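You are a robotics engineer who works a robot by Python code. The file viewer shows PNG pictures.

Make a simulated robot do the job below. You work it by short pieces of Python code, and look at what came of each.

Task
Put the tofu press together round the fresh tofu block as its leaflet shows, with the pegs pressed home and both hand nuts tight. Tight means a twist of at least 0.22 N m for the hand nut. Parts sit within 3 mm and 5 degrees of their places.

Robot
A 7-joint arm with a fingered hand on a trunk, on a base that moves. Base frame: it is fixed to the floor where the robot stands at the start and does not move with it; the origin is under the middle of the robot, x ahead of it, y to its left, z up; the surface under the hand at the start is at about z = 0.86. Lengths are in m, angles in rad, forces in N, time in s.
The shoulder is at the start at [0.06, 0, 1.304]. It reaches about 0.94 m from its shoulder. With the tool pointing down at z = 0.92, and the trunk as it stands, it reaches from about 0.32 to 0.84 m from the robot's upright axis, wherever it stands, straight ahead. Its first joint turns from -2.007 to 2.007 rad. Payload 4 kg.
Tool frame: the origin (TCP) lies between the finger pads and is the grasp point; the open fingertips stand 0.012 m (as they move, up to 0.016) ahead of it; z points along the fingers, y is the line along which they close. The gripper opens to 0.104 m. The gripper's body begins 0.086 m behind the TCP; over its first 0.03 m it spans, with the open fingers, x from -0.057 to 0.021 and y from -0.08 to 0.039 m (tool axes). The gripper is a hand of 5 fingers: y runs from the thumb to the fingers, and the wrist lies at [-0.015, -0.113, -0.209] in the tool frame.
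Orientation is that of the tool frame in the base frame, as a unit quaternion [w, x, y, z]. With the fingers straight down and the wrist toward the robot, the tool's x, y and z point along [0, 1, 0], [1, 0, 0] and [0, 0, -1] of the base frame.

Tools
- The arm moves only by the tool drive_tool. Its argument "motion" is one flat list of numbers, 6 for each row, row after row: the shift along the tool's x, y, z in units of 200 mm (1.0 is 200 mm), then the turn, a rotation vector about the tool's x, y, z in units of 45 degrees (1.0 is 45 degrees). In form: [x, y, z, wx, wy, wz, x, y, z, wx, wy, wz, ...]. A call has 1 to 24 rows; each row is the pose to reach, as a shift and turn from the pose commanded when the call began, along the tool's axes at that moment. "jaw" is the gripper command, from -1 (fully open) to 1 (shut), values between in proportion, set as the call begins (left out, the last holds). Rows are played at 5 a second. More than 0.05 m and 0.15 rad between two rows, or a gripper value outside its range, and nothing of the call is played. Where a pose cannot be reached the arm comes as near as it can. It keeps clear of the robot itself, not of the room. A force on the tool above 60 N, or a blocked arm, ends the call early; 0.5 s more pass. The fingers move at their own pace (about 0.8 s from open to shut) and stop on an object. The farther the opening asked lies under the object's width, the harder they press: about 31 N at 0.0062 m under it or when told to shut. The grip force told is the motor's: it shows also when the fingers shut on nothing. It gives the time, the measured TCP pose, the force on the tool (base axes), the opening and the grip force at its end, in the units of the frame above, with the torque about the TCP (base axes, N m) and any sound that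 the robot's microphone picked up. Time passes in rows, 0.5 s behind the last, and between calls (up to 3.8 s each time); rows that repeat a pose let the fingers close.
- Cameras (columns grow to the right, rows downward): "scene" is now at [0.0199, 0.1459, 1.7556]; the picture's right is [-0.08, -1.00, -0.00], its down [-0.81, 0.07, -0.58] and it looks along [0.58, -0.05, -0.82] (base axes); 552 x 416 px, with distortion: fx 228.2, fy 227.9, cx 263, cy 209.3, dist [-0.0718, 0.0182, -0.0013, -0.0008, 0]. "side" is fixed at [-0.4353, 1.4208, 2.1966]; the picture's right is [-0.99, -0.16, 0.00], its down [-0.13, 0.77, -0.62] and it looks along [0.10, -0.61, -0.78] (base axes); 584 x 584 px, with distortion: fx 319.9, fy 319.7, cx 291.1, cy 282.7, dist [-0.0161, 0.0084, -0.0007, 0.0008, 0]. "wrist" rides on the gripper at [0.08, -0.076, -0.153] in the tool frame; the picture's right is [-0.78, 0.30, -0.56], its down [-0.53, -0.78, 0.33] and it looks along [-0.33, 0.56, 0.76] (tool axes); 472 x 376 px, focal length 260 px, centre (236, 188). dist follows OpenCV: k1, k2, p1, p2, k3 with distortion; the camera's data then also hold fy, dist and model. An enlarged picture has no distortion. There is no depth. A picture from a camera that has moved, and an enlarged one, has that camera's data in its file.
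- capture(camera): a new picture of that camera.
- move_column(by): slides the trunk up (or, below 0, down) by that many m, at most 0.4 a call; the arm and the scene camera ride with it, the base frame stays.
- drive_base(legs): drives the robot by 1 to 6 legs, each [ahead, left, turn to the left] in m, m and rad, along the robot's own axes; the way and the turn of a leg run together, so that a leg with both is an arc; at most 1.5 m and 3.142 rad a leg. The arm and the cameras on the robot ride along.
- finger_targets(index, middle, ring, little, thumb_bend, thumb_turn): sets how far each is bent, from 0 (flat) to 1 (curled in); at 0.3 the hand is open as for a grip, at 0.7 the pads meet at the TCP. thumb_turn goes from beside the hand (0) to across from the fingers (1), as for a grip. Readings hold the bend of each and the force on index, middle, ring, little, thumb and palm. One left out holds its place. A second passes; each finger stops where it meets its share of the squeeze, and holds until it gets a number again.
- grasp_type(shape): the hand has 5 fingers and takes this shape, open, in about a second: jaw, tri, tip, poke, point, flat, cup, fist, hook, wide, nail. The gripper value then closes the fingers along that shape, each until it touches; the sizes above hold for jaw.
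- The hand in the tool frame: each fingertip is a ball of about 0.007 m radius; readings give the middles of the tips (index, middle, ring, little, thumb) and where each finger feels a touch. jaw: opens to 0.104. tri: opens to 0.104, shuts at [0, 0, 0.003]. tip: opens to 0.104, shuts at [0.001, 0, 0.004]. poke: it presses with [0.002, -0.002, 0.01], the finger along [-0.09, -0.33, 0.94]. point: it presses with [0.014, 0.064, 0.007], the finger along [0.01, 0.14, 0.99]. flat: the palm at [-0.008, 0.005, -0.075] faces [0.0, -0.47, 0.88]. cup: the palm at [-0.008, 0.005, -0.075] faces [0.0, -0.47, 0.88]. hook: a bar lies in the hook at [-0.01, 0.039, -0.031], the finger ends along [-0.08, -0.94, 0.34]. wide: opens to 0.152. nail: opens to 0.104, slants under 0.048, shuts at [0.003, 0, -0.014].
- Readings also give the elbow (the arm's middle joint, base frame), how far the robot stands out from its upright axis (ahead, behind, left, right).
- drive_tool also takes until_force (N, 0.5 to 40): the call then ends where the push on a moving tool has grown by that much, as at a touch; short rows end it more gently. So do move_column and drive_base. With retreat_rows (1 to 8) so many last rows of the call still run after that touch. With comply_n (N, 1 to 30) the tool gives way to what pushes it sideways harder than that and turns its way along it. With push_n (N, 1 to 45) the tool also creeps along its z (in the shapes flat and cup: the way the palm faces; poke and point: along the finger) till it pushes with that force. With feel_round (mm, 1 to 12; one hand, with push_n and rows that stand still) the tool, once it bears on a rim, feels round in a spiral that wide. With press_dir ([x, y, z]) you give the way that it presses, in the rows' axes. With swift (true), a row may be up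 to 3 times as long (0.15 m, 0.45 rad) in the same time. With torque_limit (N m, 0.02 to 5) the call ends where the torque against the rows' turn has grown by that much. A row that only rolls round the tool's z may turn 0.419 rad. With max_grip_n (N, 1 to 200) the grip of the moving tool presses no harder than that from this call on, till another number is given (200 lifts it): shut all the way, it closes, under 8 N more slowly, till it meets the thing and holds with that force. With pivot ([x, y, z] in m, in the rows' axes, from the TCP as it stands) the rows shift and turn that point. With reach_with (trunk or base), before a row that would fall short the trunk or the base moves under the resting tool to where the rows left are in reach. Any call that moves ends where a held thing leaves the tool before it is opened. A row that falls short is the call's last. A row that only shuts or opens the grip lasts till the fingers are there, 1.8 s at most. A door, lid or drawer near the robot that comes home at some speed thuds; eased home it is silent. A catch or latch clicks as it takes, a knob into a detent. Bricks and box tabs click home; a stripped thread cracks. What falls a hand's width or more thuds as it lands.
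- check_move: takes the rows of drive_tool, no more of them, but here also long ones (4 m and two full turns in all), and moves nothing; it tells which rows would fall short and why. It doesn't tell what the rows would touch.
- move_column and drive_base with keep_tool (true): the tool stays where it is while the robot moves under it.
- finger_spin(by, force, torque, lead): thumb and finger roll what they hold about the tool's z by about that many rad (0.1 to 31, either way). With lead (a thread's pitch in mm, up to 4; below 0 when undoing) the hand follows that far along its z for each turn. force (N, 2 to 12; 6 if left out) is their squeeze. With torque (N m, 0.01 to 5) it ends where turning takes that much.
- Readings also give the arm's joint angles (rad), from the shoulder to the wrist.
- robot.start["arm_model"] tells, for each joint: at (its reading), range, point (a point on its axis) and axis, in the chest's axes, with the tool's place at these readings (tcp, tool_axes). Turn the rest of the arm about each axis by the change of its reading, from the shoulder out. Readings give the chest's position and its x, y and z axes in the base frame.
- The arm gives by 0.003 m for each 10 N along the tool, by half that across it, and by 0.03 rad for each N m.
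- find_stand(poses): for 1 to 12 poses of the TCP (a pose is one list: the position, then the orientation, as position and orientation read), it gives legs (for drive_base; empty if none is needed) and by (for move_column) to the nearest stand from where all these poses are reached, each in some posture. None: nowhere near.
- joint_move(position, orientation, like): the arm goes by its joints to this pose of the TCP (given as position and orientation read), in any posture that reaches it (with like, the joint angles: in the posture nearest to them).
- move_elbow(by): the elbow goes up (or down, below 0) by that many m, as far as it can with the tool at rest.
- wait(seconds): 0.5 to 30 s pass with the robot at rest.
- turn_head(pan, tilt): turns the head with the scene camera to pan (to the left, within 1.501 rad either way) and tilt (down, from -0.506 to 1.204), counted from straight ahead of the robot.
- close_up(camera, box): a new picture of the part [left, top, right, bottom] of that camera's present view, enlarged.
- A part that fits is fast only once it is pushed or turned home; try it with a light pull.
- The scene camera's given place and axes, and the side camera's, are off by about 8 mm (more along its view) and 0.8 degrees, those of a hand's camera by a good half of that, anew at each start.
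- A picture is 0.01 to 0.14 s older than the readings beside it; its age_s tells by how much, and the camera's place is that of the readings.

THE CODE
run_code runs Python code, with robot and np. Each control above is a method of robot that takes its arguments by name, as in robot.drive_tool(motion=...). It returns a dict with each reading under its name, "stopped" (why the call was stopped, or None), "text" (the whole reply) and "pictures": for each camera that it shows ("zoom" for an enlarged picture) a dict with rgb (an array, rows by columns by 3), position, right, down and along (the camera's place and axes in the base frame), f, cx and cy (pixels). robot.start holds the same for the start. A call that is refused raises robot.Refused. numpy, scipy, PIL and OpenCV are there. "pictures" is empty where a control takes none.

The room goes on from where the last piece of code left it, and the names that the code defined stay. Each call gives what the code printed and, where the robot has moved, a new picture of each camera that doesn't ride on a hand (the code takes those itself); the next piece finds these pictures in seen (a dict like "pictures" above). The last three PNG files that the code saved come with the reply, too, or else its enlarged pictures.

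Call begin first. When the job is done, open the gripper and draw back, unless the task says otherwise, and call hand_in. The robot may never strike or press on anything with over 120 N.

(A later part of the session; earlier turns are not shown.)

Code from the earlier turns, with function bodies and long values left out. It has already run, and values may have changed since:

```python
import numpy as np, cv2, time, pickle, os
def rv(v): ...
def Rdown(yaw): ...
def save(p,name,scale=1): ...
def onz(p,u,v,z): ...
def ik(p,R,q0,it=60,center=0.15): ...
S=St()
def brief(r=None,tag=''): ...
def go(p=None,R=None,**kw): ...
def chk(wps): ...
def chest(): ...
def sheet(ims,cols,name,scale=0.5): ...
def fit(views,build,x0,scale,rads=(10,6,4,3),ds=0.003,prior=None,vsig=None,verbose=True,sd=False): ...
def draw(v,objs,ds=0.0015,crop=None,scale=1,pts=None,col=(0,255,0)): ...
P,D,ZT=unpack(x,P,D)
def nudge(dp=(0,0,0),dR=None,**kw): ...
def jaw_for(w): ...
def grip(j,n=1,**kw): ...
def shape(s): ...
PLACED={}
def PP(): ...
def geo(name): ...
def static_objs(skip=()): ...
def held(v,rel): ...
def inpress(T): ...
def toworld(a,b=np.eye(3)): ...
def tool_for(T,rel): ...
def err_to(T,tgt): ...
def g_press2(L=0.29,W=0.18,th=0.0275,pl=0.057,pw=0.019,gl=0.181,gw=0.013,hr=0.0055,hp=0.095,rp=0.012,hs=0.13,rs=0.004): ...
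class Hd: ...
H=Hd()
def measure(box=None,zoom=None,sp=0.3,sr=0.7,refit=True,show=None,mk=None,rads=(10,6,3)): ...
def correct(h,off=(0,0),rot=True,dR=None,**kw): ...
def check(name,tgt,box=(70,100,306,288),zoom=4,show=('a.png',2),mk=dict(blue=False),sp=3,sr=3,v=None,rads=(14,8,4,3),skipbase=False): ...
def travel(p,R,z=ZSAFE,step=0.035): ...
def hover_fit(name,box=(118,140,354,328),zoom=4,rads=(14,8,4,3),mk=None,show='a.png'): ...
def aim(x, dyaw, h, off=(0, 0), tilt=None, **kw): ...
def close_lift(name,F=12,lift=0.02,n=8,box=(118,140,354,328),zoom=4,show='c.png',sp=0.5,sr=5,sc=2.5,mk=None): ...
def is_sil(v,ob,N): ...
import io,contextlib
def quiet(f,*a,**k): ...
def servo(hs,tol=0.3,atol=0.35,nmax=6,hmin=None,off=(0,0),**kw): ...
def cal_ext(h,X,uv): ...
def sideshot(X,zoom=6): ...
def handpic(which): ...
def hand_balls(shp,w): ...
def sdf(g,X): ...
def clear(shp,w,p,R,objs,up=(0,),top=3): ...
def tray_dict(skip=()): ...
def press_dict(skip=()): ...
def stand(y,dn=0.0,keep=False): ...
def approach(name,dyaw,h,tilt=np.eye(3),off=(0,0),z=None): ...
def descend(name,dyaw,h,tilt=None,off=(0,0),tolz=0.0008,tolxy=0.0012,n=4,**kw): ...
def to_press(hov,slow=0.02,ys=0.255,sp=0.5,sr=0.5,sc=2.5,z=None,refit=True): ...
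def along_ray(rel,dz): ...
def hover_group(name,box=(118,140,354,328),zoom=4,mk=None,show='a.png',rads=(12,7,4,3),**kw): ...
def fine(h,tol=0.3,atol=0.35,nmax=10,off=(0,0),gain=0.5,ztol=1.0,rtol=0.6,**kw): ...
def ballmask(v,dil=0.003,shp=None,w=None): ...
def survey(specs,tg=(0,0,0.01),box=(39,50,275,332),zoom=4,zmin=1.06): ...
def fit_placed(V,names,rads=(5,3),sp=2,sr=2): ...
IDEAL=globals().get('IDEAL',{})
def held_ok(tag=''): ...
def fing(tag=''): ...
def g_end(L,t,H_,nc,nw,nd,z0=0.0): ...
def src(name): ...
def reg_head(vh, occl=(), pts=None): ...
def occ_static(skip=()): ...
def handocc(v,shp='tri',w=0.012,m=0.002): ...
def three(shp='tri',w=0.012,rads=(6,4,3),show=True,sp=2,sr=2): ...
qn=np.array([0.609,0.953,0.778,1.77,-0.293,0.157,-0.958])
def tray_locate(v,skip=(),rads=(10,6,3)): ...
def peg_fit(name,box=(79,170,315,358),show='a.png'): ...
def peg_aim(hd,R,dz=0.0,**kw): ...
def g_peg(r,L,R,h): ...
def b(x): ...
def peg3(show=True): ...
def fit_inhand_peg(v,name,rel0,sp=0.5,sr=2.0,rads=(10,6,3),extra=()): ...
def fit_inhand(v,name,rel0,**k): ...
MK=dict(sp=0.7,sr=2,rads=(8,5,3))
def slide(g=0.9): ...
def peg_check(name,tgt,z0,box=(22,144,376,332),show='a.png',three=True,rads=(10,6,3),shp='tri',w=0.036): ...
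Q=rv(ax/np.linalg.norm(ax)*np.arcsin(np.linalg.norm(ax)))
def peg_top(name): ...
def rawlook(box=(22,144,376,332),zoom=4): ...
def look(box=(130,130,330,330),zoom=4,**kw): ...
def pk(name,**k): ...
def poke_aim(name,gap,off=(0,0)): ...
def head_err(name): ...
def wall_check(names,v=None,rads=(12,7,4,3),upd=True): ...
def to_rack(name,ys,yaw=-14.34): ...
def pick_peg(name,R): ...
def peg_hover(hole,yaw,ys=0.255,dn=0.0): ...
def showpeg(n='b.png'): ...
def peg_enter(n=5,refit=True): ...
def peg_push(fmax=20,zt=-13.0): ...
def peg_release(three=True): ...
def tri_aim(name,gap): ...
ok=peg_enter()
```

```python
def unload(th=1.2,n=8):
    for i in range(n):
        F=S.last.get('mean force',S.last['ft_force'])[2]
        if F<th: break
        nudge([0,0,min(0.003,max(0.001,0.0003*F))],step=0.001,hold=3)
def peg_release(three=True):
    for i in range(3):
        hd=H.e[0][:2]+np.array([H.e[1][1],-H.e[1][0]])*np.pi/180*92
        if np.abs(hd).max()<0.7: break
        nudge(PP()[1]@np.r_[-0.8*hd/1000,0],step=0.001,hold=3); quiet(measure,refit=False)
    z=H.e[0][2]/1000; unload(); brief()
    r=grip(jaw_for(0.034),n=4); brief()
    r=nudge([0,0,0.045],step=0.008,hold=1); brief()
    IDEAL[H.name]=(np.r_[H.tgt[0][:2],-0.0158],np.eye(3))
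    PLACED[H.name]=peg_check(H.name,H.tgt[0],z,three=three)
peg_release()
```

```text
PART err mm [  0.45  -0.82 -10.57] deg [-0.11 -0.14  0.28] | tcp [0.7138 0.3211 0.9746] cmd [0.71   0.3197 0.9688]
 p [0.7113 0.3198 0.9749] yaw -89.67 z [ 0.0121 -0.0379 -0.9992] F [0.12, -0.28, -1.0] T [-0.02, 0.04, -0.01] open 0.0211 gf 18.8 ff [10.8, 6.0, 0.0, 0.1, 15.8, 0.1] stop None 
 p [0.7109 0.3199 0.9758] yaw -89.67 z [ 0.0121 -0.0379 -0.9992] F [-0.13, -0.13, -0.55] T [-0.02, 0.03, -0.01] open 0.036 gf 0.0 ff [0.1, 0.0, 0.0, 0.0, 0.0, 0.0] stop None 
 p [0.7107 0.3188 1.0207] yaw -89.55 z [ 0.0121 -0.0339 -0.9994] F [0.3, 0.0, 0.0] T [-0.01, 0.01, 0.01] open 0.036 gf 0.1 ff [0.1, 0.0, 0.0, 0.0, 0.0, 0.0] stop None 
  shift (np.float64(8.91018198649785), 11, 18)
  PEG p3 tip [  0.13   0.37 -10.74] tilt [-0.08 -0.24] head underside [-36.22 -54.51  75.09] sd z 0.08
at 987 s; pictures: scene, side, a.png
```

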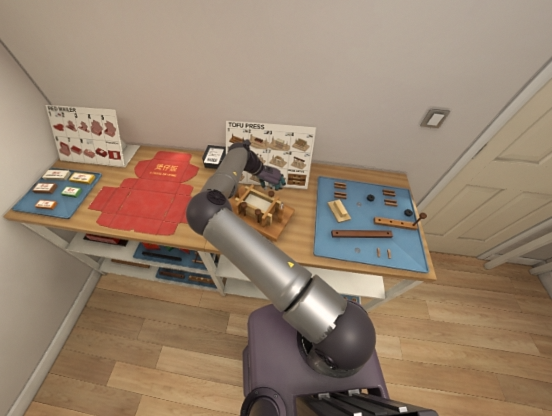

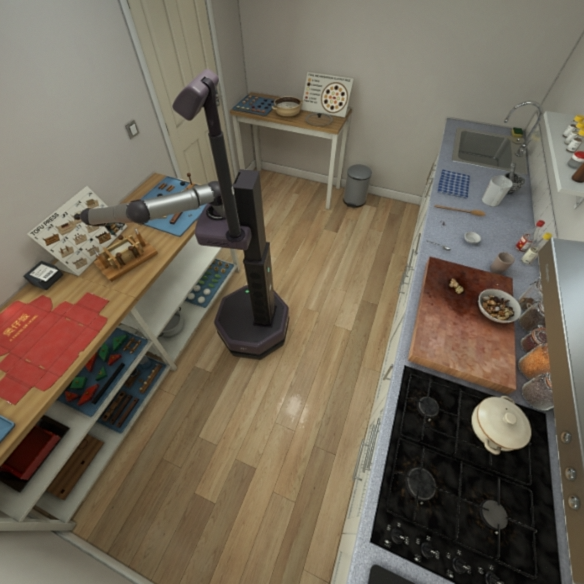

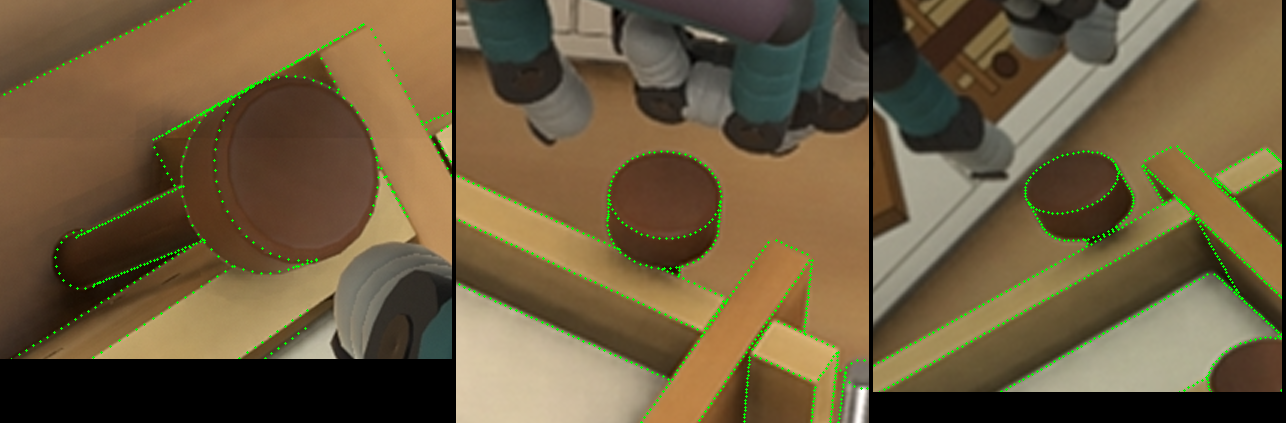

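```python
R=to_rack('p4',-0.02); pick_peg('p4',R)
c,Rc=chest(); p=toworld((0.036,-0.055,0.09))[0]
for ys in (0.255,0.33,0.40,0.47):
    for dn in (0,0.04):
        cc=np.array([0.01+0.25*(ys-0.052)+dn,ys,c[2]])
        for psi in (108,118,-112):
            out=[]
            for q0 in (qn,np.array([0.3,1.0,0.5,1.3,0,1.0,-2]),np.array([-0.3,1.0,-0.5,1.3,0,1.0,2])):
                q,e,m=ik(p-cc,Rdown(psi),q0); out.append((e<1e-3,m,q))
            ok,m,q=max(out,key=lambda o:(o[0],o[1])); print(ys,dn,psi,ok,round(m,2),q.round(2))
```

```text
base at [-0.0094, -0.0202, 1.2824]
[(13.4, 'p4', 'thumb'), (72.3, 'n2', 'index'), (72.4, 'rack', 'index')]
  tray corr [[ 0.02  0.4   0.14 -0.4  -1.07  0.56]]
  peg [ 0.5607 -0.3218  1.5016  0.7435] head [ 0.562  -0.3243  0.9628] head in tool [-1.38 -1.58 64.85]
  tray corr [[ 0.55  0.92 -0.37  0.28 -0.69 -0.64]]
  peg [ 0.5608 -0.3221  1.3278  0.7582] head [ 0.5621 -0.3243  0.9628] head in tool [-0.81 -0.86 16.39]
  tray corr [[ 0.32 -0.01  0.57 -0.51 -1.44  0.04]]
  peg [ 0.5611 -0.3226  1.1747  0.6173] head [ 0.5622 -0.3246  0.9628] head in tool [-0.8  -0.06  4.33]
  tray corr [[ 0.26 -0.45 -0.48 -0.26 -1.02 -0.49]]
  peg [ 0.561  -0.3224  1.3544  0.6263] head [ 0.562  -0.3246  0.9628] head in tool [-0.7  -0.96  2.89]
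 t 1007.1 open 0.0186 gf 13.3 [6.3, 6.5, 0.0, 0.1, 12.0, 0.1] [ 8.4 16.3  4.3] [-9.3 13.1  4.2] [  0.7 -20.1   3.3]
 p [ 0.5615 -0.3268  0.9967] yaw -14.13 z [-0.0033  0.0075 -1.    ] F [0.2, -0.7, -0.9] T [-0.05, -0.02, 0.01] open 0.018 gf 15.5 ff [7.0, 8.1, 0.1, 0.0, 13.2, 0.0] stop None 
  fit: n 286 median px 0.38 in 1px 0.91
  in hand change mm [0.68 1.1  0.01] deg [-0.85  0.79]
[ 0.0004 -0.002   0.094 ] [ 0.0178  0.0098 -0.9998]
0.255 0 108 True 0.25 [ 0.05  1.59  0.63  0.29 -0.02  1.49 -1.88]
0.255 0 118 False 0.0 [-0.11  1.76  0.88  0.03 -0.3   1.81 -2.04]
0.255 0 -112 False 0.0 [-0.42  1.76  0.96  0.03  1.67 -1.87 -1.  ]
0.255 0.04 108 True 0.7 [ 0.22  1.45  0.75  0.74 -0.14  1.26 -1.83]
0.255 0.04 118 True 0.55 [ 0.15  1.5   0.74  0.58 -0.17  1.43 -1.96]
0.255 0.04 -112 True 0.4 [-0.54  1.51 -0.73  0.54  0.25  1.61  2.21]
0.33 0 108 True 0.49 [ 0.25  1.51  0.71  0.53 -0.12  1.43 -1.94]
0.33 0 118 True 0.26 [ 0.16  1.59  0.66  0.3  -0.11  1.63 -2.09]
0.33 0 -112 True 0.47 [-0.43  1.5  -0.74  0.56  0.21  1.54  2.11]
0.33 0.04 108 True 0.74 [ 0.39  1.41  0.79  0.86 -0.21  1.27 -1.89]
0.33 0.04 118 True 0.59 [ 0.33  1.45  0.79  0.74 -0.25  1.41 -2.02]
0.33 0.04 -112 True 0.61 [-0.58  1.42 -0.82  0.87  0.29  1.39  2.06]
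0.4 0 108 True 0.56 [ 0.39  1.49  0.74  0.61 -0.18  1.45 -2.01]
0.4 0 118 True 0.39 [ 0.31  1.54  0.71  0.44 -0.19  1.61 -2.15]
0.4 0 -112 True 0.65 [-0.44  1.43 -0.8   0.82  0.25  1.36  1.99]
0.4 0.04 108 True 0.7 [ 0.53  1.4   0.81  0.91 -0.25  1.31 -1.97]
0.4 0.04 118 True 0.56 [ 0.47  1.44  0.82  0.81 -0.3   1.44 -2.09]
0.4 0.04 -112 True 0.77 [-0.55  1.37 -0.85  1.06  0.3   1.24  1.95]
0.47 0 108 True 0.5 [ 0.5   1.49  0.74  0.61 -0.21  1.51 -2.09]
0.47 0 118 True 0.35 [ 0.43  1.54  0.72  0.46 -0.24  1.65 -2.24]
0.47 0 -112 True 0.79 [-0.39  1.39 -0.82  0.97  0.25  1.22  1.88]
0.47 0.04 108 True 0.63 [ 0.64  1.41  0.81  0.9  -0.28  1.37 -2.05]
0.47 0.04 118 True 0.51 [ 0.59  1.44  0.82  0.81 -0.34  1.5  -2.18]
0.47 0.04 -112 True 0.9 [-0.48  1.33 -0.86  1.19  0.29  1.11  1.84]
at 1010 s; pictures: scene, side, a.png, b.png
```

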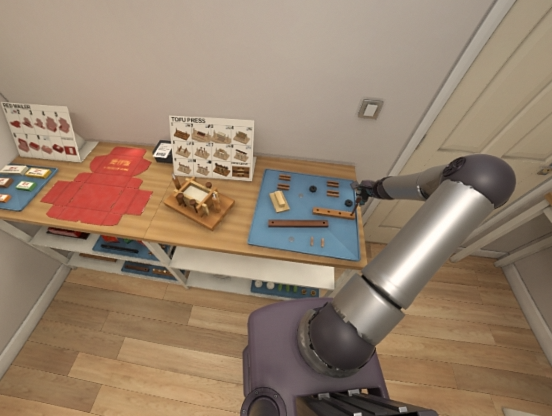

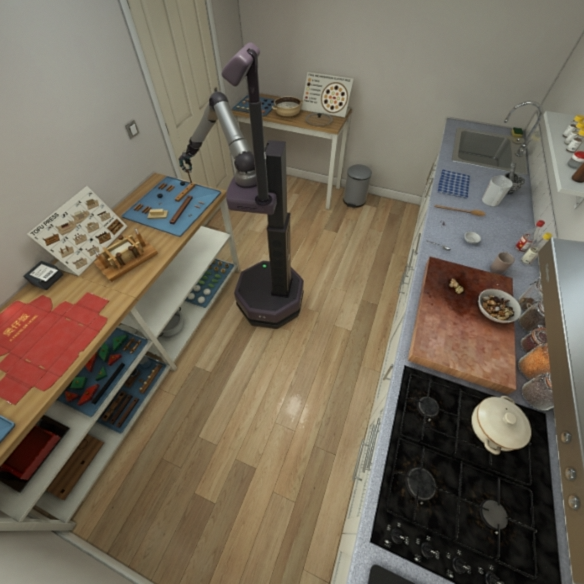

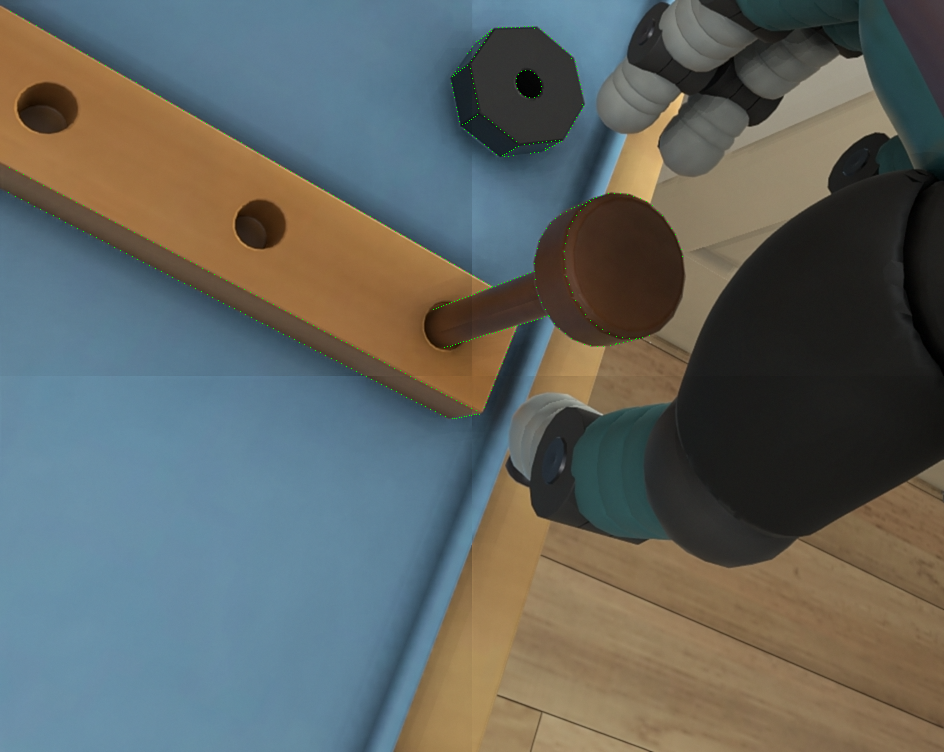

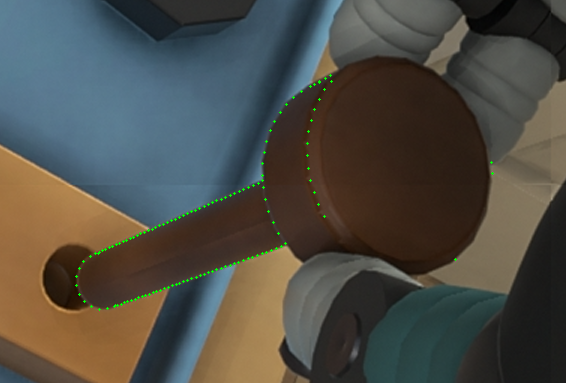

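```python
sc=seen['scene']; A=onz(sc,180,246,0.8634); B=onz(sc,330,262,0.8634); print(A,B)
d=(A-B)[:2]; d/=np.linalg.norm(d); n=np.array([d[1],-d[0]]); bp=np.array([0.01+0.25*(0.33-0.052)+0.035,0.33]); print('dist',(A[:2]-bp)@n)
r=go([S.cp[0],S.cp[1],1.15],step=0.02,hold=1); held_ok()
assert abs((A[:2]-bp)@n)>0.33
stand(0.33,0.035)
R=Rdown(112); p=toworld((0.036,-0.059,0.26))[0]
print(S.last['joint angles']); print(chk([(S.cp+(p-S.cp)*0.5,Rdown(49)),(p,R),(p-[0,0,0.18],R)]))
```

```text
[0.4625 0.4399 0.8634] [ 0.3382 -0.1752  0.8634]
dist 0.31931512108482224
 p [ 0.5623 -0.3278  1.1521] yaw -14.13 z [-0.0033  0.0075 -1.    ] F [1.9, -1.0, -0.1] T [-0.04, 0.01, -0.02] open 0.0173 gf 16.8 ff [8.4, 7.6, 0.0, 0.0, 15.6, 0.0] stop None 
Traceback (most recent call last):
  File "code152", line 4, in <module>
    assert abs((A[:2]-bp)@n)>0.33
           ^^^^^^^^^^^^^^^^^^^^^^
AssertionError
at 1012 s; pictures: scene, side
```

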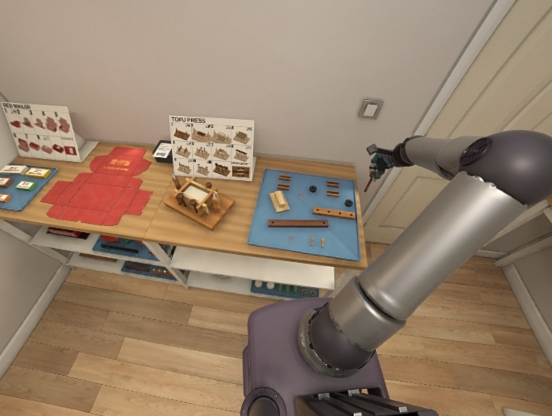

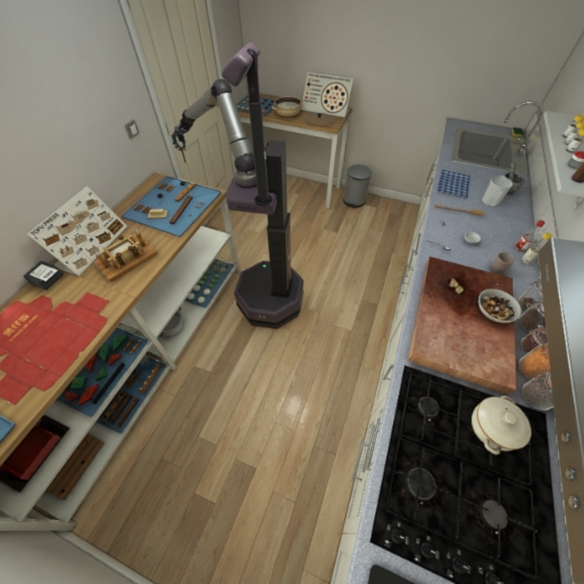

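```python
stand(0.37,0.008)
R=Rdown(110); p=toworld((0.036,-0.059,0.26))[0]
print(S.last['joint angles']); print(chk([(S.cp+(p-S.cp)*0.5,Rdown(48)),(p,R),(p-[0,0,0.18],R)])); held_ok()
```

```text
base at [0.0987, 0.3632, 1.2823]
[0.911, 0.679, 0.4, 1.538, 0.023, 0.37, -0.443]
every row is in reach
fingertips at the last pose, as now bent (base frame): [[0.747, 0.39, 0.966], [0.765, 0.393, 0.966], [0.785, 0.382, 1.036], [0.797, 0.386, 1.041], [0.767, 0.359, 0.967]]
 p [0.6688 0.0525 1.1523] yaw -14.38 z [-0.0033  0.0075 -1.    ] F [-0.3, -0.2, 0.1] T [0.03, -0.01, 0.04] open 0.0172 gf 17.8 ff [9.4, 8.1, 0.0, 0.0, 16.2, 0.0] stop None
at 1015 s; pictures: scene, side
```

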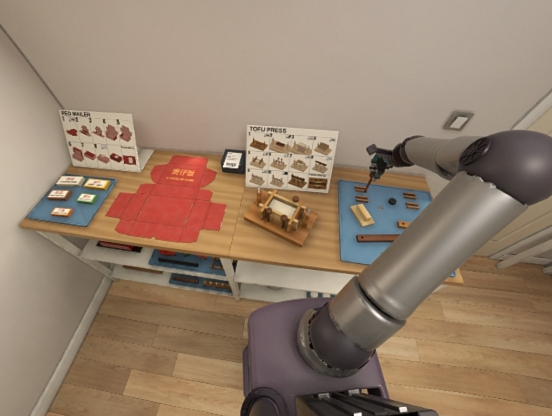

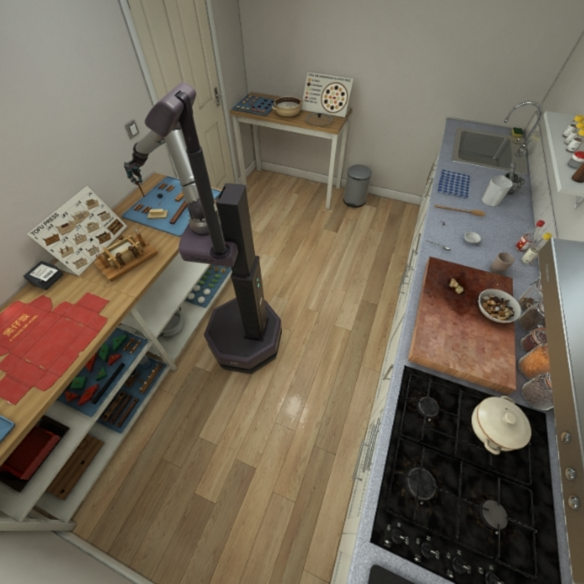

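```python
peg_hover((0.036,-0.055),110,ys=0.37,dn=0.008)
correct(0.006,step=0.004); quiet(measure,refit=True,**MK)
ok=fine(0.004,tol=0.35,atol=5,rtol=0.7,refit=True,nmax=8,**MK); print(ok); showpeg(); save(draw(H.v,static_objs()+[(geo(H.name),H.T)]),'a.png')
```

```text
p [0.6693 0.0531 1.1482] yaw -14.54 z [-0.0061  0.0079 -1.    ] F [-0.3, 0.0, -0.7] T [0.03, 0.01, 0.03] open 0.0172 gf 16.9 ff [9.4, 8.0, 0.0, 0.0, 16.2, 0.1] stop None 
 p [0.7593 0.378  1.0691] yaw 109.92 z [ 0.0039  0.0007 -1.    ] F [0.1, 0.9, -0.2] T [0.04, 0.0, -0.01] open 0.0173 gf 18.1 ff [9.8, 9.2, 0.0, 0.0, 17.1, 0.0] stop None 
[0.4, 1.358, 0.923, 0.696, -0.295, 1.511, -1.868]
  in hand change mm [-0.14 -0.15  0.01] deg [ 0.25 -0.22]
  PART err mm [ 1.56 -5.86 83.39] deg [-1.1  -1.08 -0.11] | tcp [0.7611 0.3793 1.0683] cmd [0.7594 0.3776 1.0705]
  in hand change mm [-0.18  0.53 -0.  ] deg [-0.31 -0.09]
  PART err mm [-0.04 -2.03 29.99] deg [ 0.04  0.36 -0.12] | tcp [0.7601 0.3805 1.0149] cmd [0.7579 0.3789 1.0171]
  in hand change mm [ 0.22 -0.4   0.01] deg [-0.1   0.06]
  PART err mm [-0.2   0.02  5.47] deg [-0.11 -0.16 -0.19] | tcp [0.7574 0.3813 0.9904] cmd [0.7558 0.3796 0.9932]
True
at 1027 s; pictures: scene, side, b.png, a.png
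```

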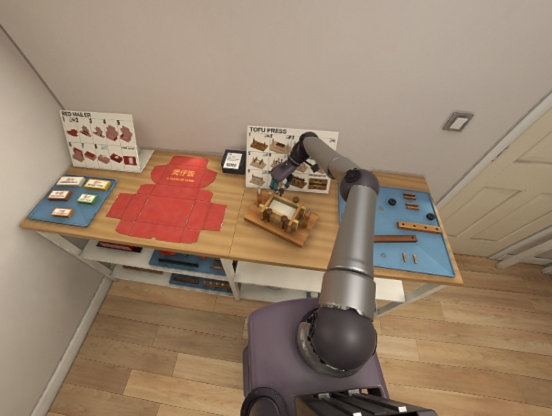

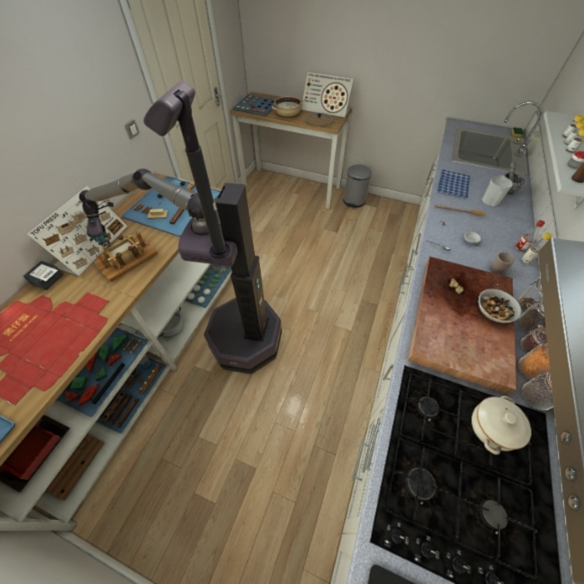

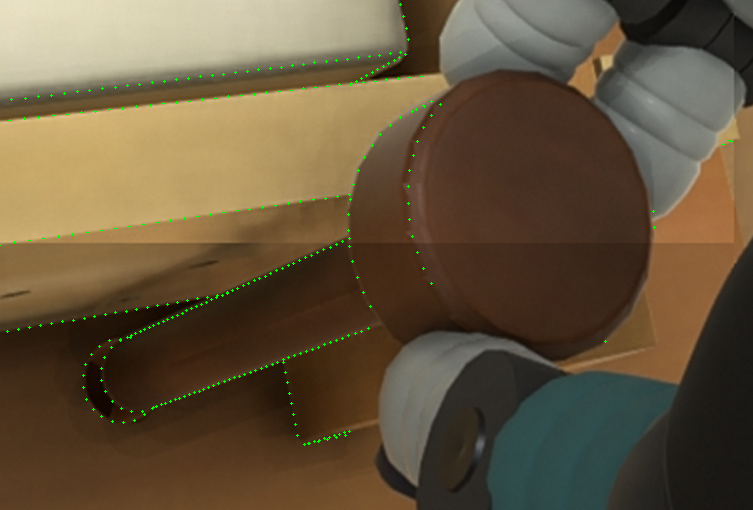

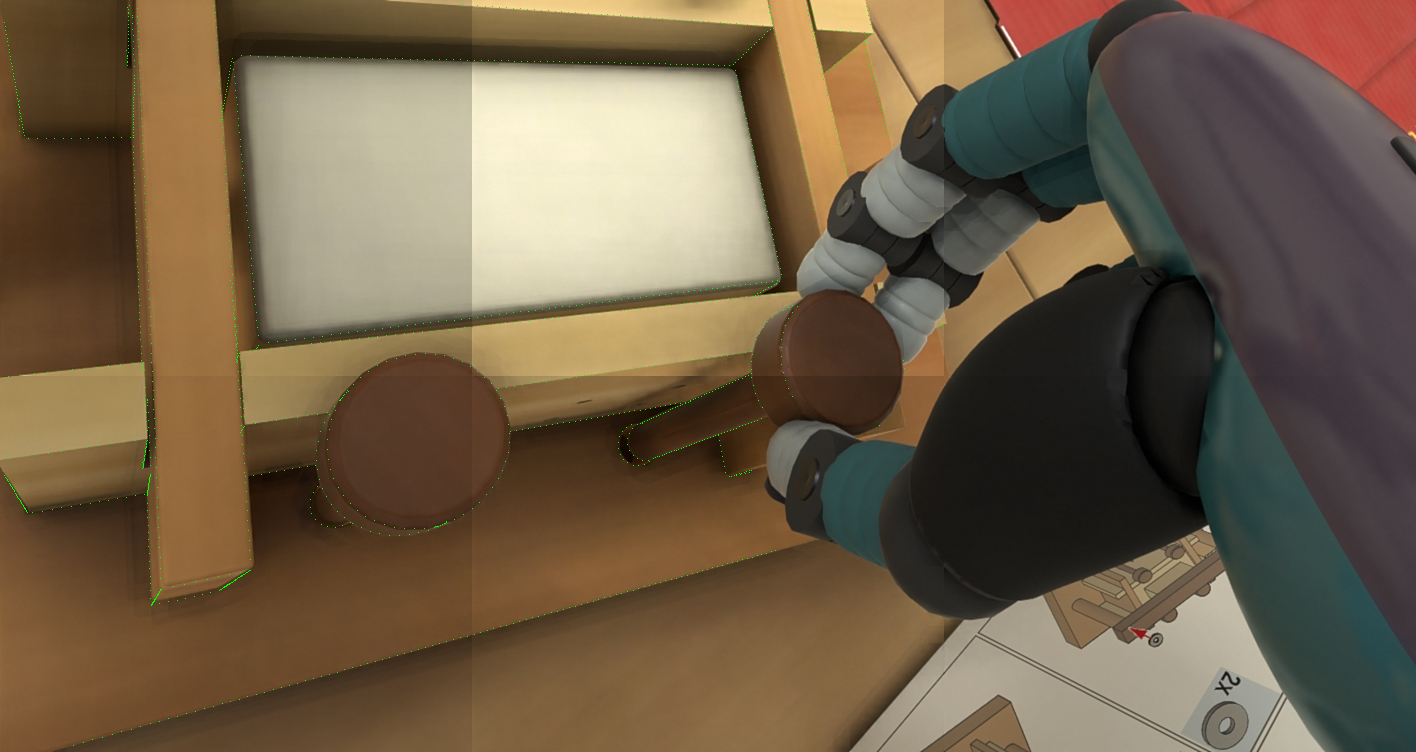

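```python
ok=peg_enter(); print(ok); showpeg()
if ok:
    peg_push(zt=-10.5); showpeg(); peg_release()
```

```text
p [0.7578 0.3801 0.9827] yaw 109.92 z [-0.0188  0.0028 -0.9998] F [0.26, 0.43, 3.18] T [-0.01, 0.01, -0.01] open 0.0167 gf 17.9 ff [12.2, 9.5, 0.0, 0.0, 16.6, 0.0] stop None 
  PART err mm [ 0.37  0.07 -4.02] deg [-0.17 -0.19 -0.15] | tcp [0.7576 0.3818 0.9809] cmd [0.7558 0.3796 0.9817]
True
 F [0.4, 0.17, 2.56] [12.6, 9.8, 0.0, 0.0, 16.6, 0.1] None clear (9.0, 'l1', 'middle')
  PART err mm [-0.45  0.01 -7.4 ] deg [-0.14 -0.06 -0.12] | tcp [0.7573 0.3813 0.9775] cmd [0.7558 0.3796 0.9797]
 F [0.51, -0.06, 3.81] [11.9, 8.2, 0.0, 0.0, 16.7, 0.1] None clear (5.6, 'l1', 'middle')
  PART err mm [-1.07 -0.35 -8.09] deg [-0.22 -0.27 -0.25] | tcp [0.757  0.3803 0.9768] cmd [0.7558 0.3796 0.9777]
 F [0.68, -0.13, 5.39] [12.2, 8.1, 0.0, 0.1, 17.3, 0.0] None clear (5.0, 'l1', 'middle')
  PART err mm [ 0.77 -0.51 -9.07] deg [-0.23 -0.18 -0.21] | tcp [0.7582 0.3819 0.9758] cmd [0.7562 0.3803 0.9757]
 F [-0.12, -0.02, 7.93] [13.1, 9.2, 0.1, 0.0, 17.5, 0.1] None clear (4.0, 'l1', 'middle')
  PART err mm [ 0.34 -0.63 -9.82] deg [-0.12 -0.28 -0.17] | tcp [0.7581 0.3813 0.9751] cmd [0.7562 0.3803 0.9737]
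 F [0.35, 0.06, 9.87] [13.2, 9.1, 0.0, 0.0, 17.8, 0.0] None clear (3.3, 'l1', 'middle')
  PART err mm [  1.1   -0.28 -10.6 ] deg [-0.16 -0.24 -0.21] | tcp [0.7582 0.3822 0.9743] cmd [0.7562 0.3803 0.9717]
  PART err mm [  0.65   0.15 -10.96] deg [-0.16 -0.28 -0.21] | tcp [0.7576 0.382  0.9739] cmd [0.7559 0.3798 0.9717]
 p [0.7563 0.3794 0.9746] yaw 109.81 z [-0.0188  0.0028 -0.9998] F [0.39, 0.76, 0.78] T [0.01, -0.05, -0.02] open 0.0168 gf 18.2 ff [13.7, 7.2, 0.1, 0.0, 16.3, 0.0] stop None 
 p [0.7569 0.3791 0.9747] yaw 109.81 z [-0.0184  0.0008 -0.9998] F [0.3, 0.34, 0.3] T [0.01, -0.03, -0.03] open 0.0337 gf 0.0 ff [0.0, 0.0, 0.1, 0.0, 0.1, 0.1] stop None 
 p [0.756  0.3802 1.02  ] yaw 109.81 z [-0.0184  0.0008 -0.9998] F [-0.6, 0.6, -0.5] T [-0.01, -0.03, 0.01] open 0.0337 gf 0.1 ff [0.1, 0.1, 0.0, 0.0, 0.1, 0.0] stop None 
  shift (np.float64(9.153555371242655), 9, 19)
  PEG p4 tip [ -0.75  -0.44 -11.12] tilt [-0.95 -0.98] head underside [ 33.78 -54.02  74.69] sd z 0.09
at 1046 s; pictures: scene, side, b.png, a.png
```

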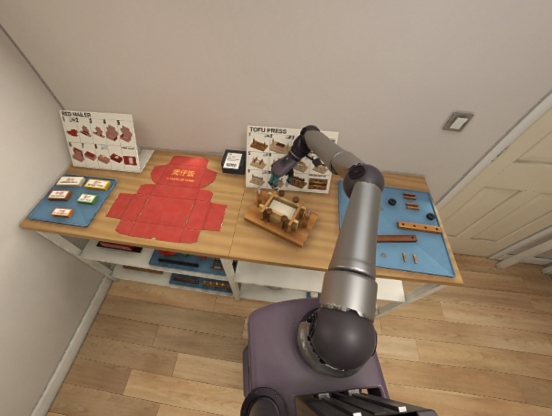

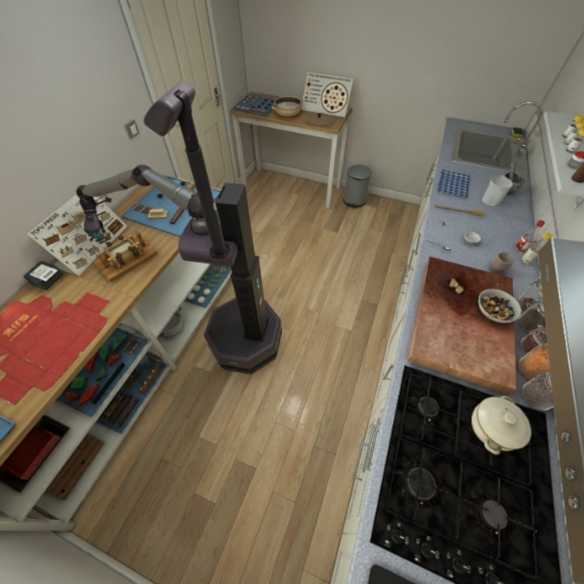

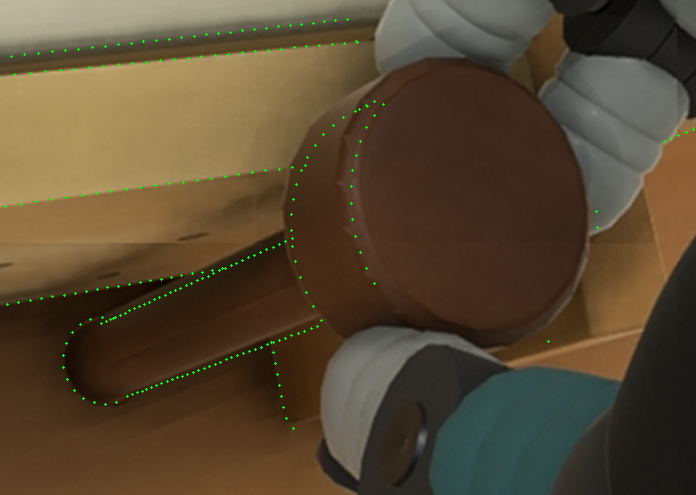

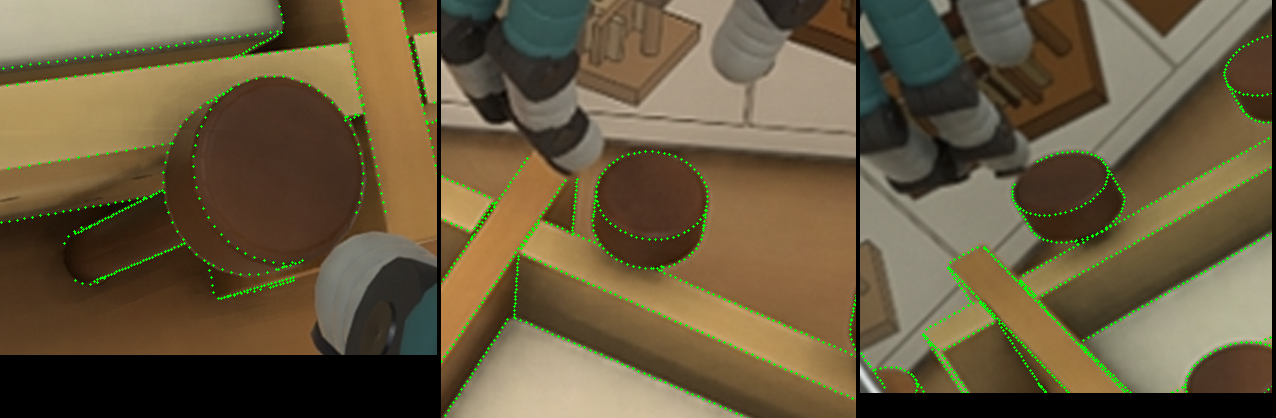

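```python
nudge([0,0,0.05],step=0.02)
RPK=Rdown(56)@Q
go([0.72,0.36,1.09],RPK,step=0.03,astep=0.1); r=shape('poke')
def pk3(name,**k):
    b=io.StringIO()
    with contextlib.redirect_stdout(b): T=peg_check(name,IDEAL[name][0],PLACED[name][0][2],three=True,shp='tip',w=0.0,**k)
    print([l for l in b.getvalue().splitlines() if 'PEG' in l][0]); PLACED[name]=T; return T
def press_peg(name,R,fmax=19,n=10):
    p=peg_top(name)+[0,0,0.007+0.02]-R@np.array([0.0025,0,0.003]); go([p[0],p[1],max(S.cp[2],1.05)],R,step=0.03,astep=0.1); go(p,R,hold=1,step=0.015)
    poke_aim(name,0.004); poke_aim(name,0.003)
    r=nudge([0,0,-0.008],step=0.0008,until_force=3); zs=[]
    for i in range(n):
        e=head_err(name); lat=np.where(np.abs(e)>0.0006,-0.6*e,0) if i else np.zeros(2)
        r=nudge(PP()[1]@np.r_[lat,-0.003 if i<2 else -0.002],step=0.001,hold=3); F=r.get('mean force'); print(F,r['position'],r['fingertips'][0]); pk3(name,rads=(8,5,3))
        if F[2]>fmax or r['stopped']: break
press_peg('p4',RPK)
```

```text
tip off [ 1.4  1.8 14.5]
  tip off [-0.3 -0.3 -0.9]
[0.12, 0.45, 5.64] [0.7565, 0.3749, 0.988] [0.0017, 0.0018, 0.0026]
  PEG p4 tip [ -0.35  -0.21 -11.48] tilt [0.12 0.55] head underside [ 36.48 -55.4   74.35] sd z 0.12
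[0.19, 0.25, 7.9] [0.7565, 0.376, 0.9854] [0.0017, 0.0018, 0.0026]
  PEG p4 tip [ -0.39  -0.3  -12.88] tilt [-0.23  0.61] head underside [ 36.53 -54.96  72.95] sd z 0.12
[0.17, 0.88, 8.55] [0.7558, 0.3751, 0.9846] [0.0018, 0.0002, 0.0031]
  PEG p4 tip [ -0.38  -0.21 -14.45] tilt [-0.28 -0.36] head underside [ 35.08 -54.8   71.38] sd z 0.12
[0.55, -0.42, 11.62] [0.756, 0.3748, 0.9843] [0.0022, 0.0008, 0.003]
  PEG p4 tip [ -0.13   0.18 -14.54] tilt [ 0.04 -0.25] head underside [ 35.5  -54.88  71.3 ] sd z 0.12
[0.26, 0.04, 15.38] [0.7564, 0.3737, 0.9844] [0.0027, 0.0027, 0.004]
  PEG p4 tip [ -0.23   0.06 -14.71] tilt [ 0.7  -0.07] head underside [ 35.67 -55.99  71.12] sd z 0.12
[2.78, -0.91, 18.73] [0.7565, 0.3753, 0.9833] [0.0021, -0.0005, 0.0035]
  PEG p4 tip [  0.1    0.43 -14.56] tilt [ 0.26 -0.35] head underside [ 35.58 -54.95  71.28] sd z 0.12
[1.21, -1.26, 20.96] [0.7569, 0.3749, 0.9834] [0.0026, 0.0017, 0.0032]
  PEG p4 tip [  0.1    0.34 -14.52] tilt [ 0.19 -0.2 ] head underside [ 35.8  -54.95  71.32] sd z 0.12
at 1068 s; pictures: scene, side, a.png
```

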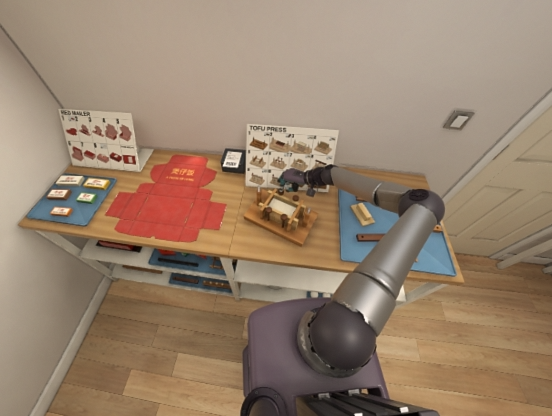

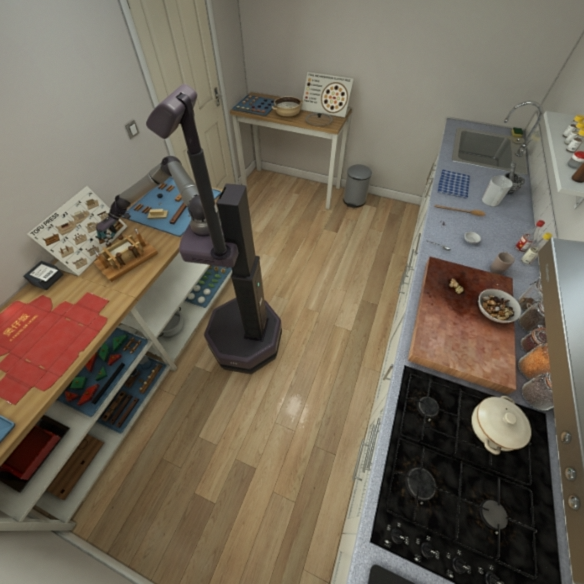

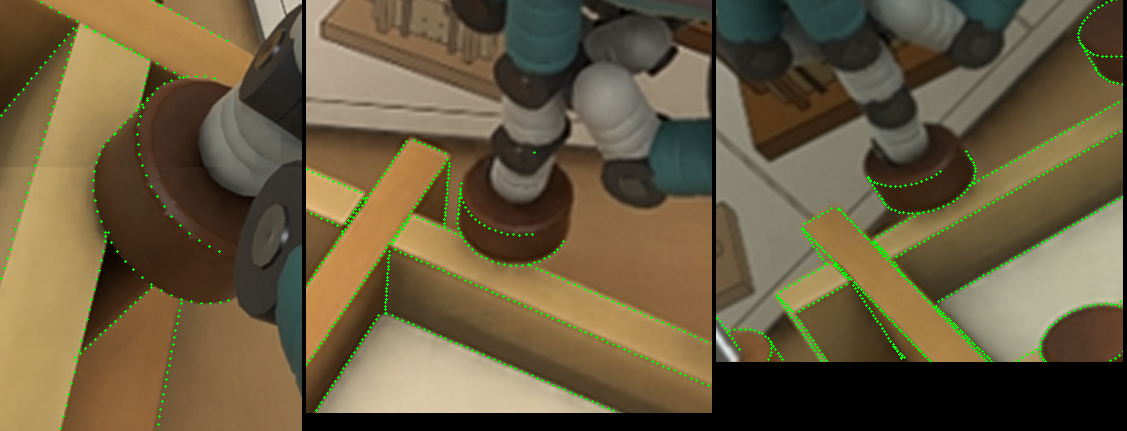

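```python
r=nudge([0,0,0.016],step=0.002,hold=1); brief(); r=nudge([0,0,0.03],step=0.012,hold=1); pk3('p4')
press_peg('p3',RPK,fmax=17)
```

```text
p [0.7554 0.3774 0.988 ] yaw 54.89 z [ 0.1082  0.3254 -0.9394] F [-0.1, -0.1, -0.3] T [0.0, 0.0, -0.03] open 0.0 gf 0.1 ff [0.0, 0.0, 0.1, 0.0, 0.0, 0.0] stop None 
  PEG p4 tip [ -0.5    0.6  -14.84] tilt [1.   0.22] head underside [ 35.84 -55.9   70.98] sd z 0.09
  tip off [ 0.1  0.7 14.6]
  tip off [-0.5  0.1  0.5]
[0.31, 0.46, 7.5] [0.7167, 0.3164, 0.9882] [0.0021, 0.0, 0.0026]
  PEG p3 tip [ -0.26   0.1  -10.68] tilt [-0.54  0.97] head underside [-34.8  -54.09  75.14] sd z 0.12
[0.47, -0.1, 7.89] [0.7171, 0.3163, 0.9848] [0.0017, 0.0009, 0.0029]
  PEG p3 tip [ -0.36   0.12 -12.92] tilt [0.07 1.48] head underside [-34.15 -54.99  72.88] sd z 0.12
[0.07, 0.29, 7.45] [0.7177, 0.3146, 0.9836] [0.0017, 0.0009, 0.0029]
  PEG p3 tip [ -0.29  -0.02 -14.37] tilt [-0.03  0.93] head underside [-34.9  -54.98  71.45] sd z 0.12
[-0.3, -1.3, 10.88] [0.7152, 0.3137, 0.9839] [0.0021, 0.003, 0.0048]
  PEG p3 tip [ -0.42   0.01 -14.49] tilt [0.26 1.23] head underside [-34.58 -55.37  71.32] sd z 0.12
[-0.21, -0.29, 14.87] [0.7168, 0.3139, 0.9842] [0.0021, 0.003, 0.0048]
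  PEG p3 tip [ -0.3    0.15 -14.6 ] tilt [0.77 1.18] head underside [-34.54 -56.01  71.21] sd z 0.12
[0.84, -1.85, 17.08] [0.7157, 0.3124, 0.9833] [0.0019, 0.0042, 0.0048]
  PEG p3 tip [ -0.33   0.11 -14.62] tilt [0.75 1.21] head underside [-34.52 -56.02  71.18] sd z 0.12
at 1086 s; pictures: scene, side, a.png
```

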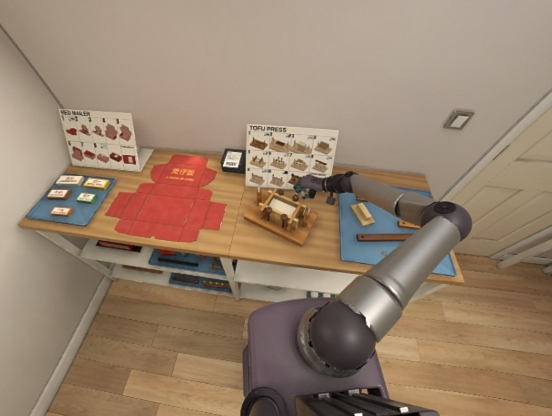

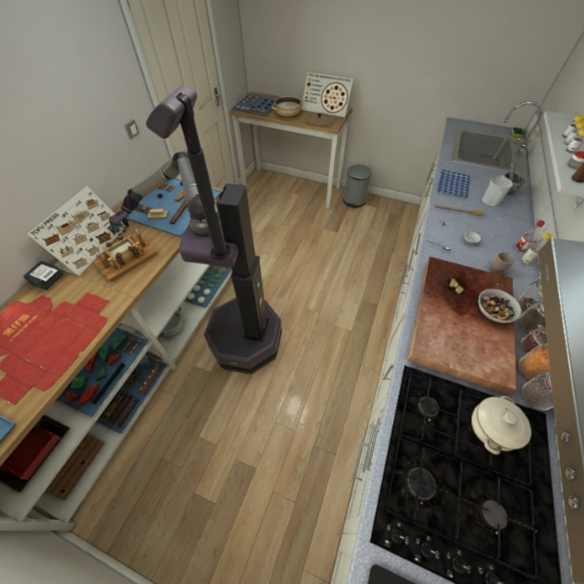

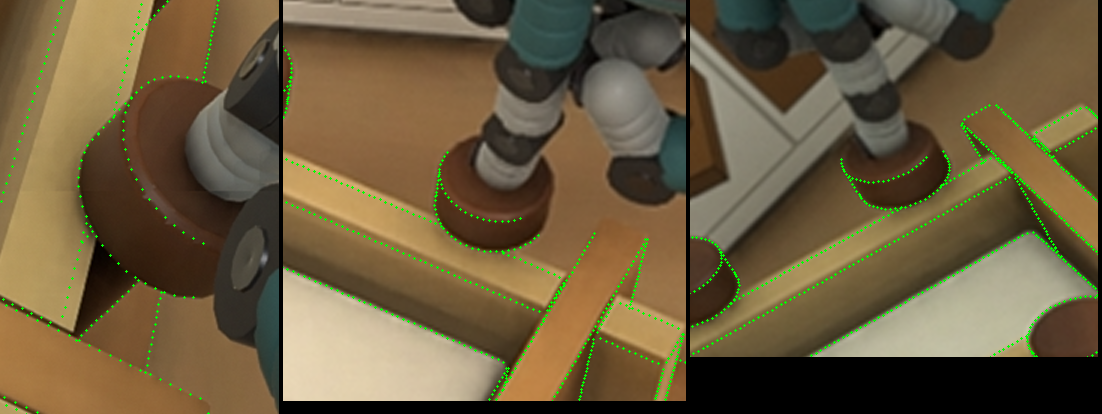

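```python
r=nudge([0,0,0.018],step=0.002,hold=1); brief(); r=nudge([0,0,0.03],step=0.012,hold=1); pk3('p3'); wall_check(['l1','e1','l2'],upd=False)
go([S.cp[0],S.cp[1],1.10],step=0.03); shape('tri'); grip(jaw_for(0.036),n=2)
V=survey([(50,0,0,0.36),(10,-5,-15,0.38),(-35,0,0,0.36)],(0.0,0,0.04))
for k in ('p1','p2','p3','p4'): PLACED[k]=(PLACED[k][0],PLACED[k][1])
V,out=fit_placed(V,['e2','e1','l1','l2','tofu'],rads=(8,5,3)); PLACED.update(out)
def pegs_multi(V,names=('p1','p2','p3','p4')):
    for name in names:
        g=geo(name); T0=toworld(np.r_[IDEAL[name][0][:2],-0.015]); oc=occ_static((name,))
        b=lambda x:[(g,(T0[0]+x[:3],rv(np.radians([x[3],x[4],0]))@T0[1]))]+oc
        x,_=fit(V,b,np.zeros(5),[0.001]*3+[1,1],rads=(8,5,3),ds=0.0007,prior=[0.3,0.3,4,3,3],inner=0.5,verbose=False)
        T=b(x)[0][1]; e=err_to(T,(np.r_[IDEAL[name][0][:2],0],np.eye(3))); hd=inpress((T[0]+T[1]@[0,0,D['peg'][1]],T[1]))[0]*1000; PLACED[name]=inpress(T)
        print('  PEG',name,'tip',e[0].round(2),'tilt',e[1][:2].round(2),'head underside',hd.round(2),'sd z %.2f'%(fit.sd[2]*1000))
pegs_multi(V)
sheet([draw(v,static_objs()) for v in V],3,'a.png',0.7)
```

```text
p [0.714  0.3146 0.9924] yaw 54.89 z [ 0.1082  0.3254 -0.9394] F [1.1, -0.6, 1.0] T [0.01, 0.0, 0.02] open 0.0 gf 0.1 ff [0.1, 0.0, 0.0, 0.0, 0.0, 0.0] stop None 
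  PEG p3 tip [ -0.22   0.73 -14.9 ] tilt [1.14 0.96] head underside [-34.78 -55.97  70.9 ] sd z 0.09
   l1 mm [ 0.3   0.13 -0.03] deg [1.61 0.08 0.03]
   e1 mm [ 0.49 -0.45  0.2 ] deg [ 0.2  -0.06  0.09]
   l2 mm [-0.06 -0.   -0.08] deg [0.08 0.05 0.04]
  e2 mm [-0.24 -0.68  0.05] deg [ 0.01  0.12 -0.03] sd [0.07 0.05 0.06 0.05 0.05 0.02]
  e1 mm [ 0.38 -0.56  0.13] deg [-0.03  0.01  0.01] sd [0.05 0.05 0.06 0.05 0.05 0.02]
  l1 mm [ 0.2  -0.18  0.09] deg [1.49 0.02 0.03] sd [0.1  0.06 0.05 0.06 0.08 0.02]
  l2 mm [-0.13 -0.22  0.27] deg [-0.04  0.02 -0.01] sd [0.06 0.05 0.05 0.04 0.05 0.02]
  tofu mm [0.63 1.58 1.2 ] deg [0.99 0.36 0.44] sd [0.07 0.06 0.07 0.1  0.11 0.05]
  PEG p1 tip [  0.64  -0.39 -14.4 ] tilt [-0.51 -0.31] head underside [36.17 55.37 71.43] sd z 0.07
  PEG p2 tip [ -0.07  -0.37 -14.76] tilt [-1.19  0.67] head underside [-35.06  56.42  71.05] sd z 0.07
  PEG p3 tip [ -0.1    0.2  -14.85] tilt [0.89 0.88] head underside [-34.78 -56.13  70.96] sd z 0.07
  PEG p4 tip [ -0.2    0.22 -14.75] tilt [0.94 0.04] head underside [ 35.86 -56.19  71.07] sd z 0.07
at 1101 s; pictures: scene, side, a.png
```

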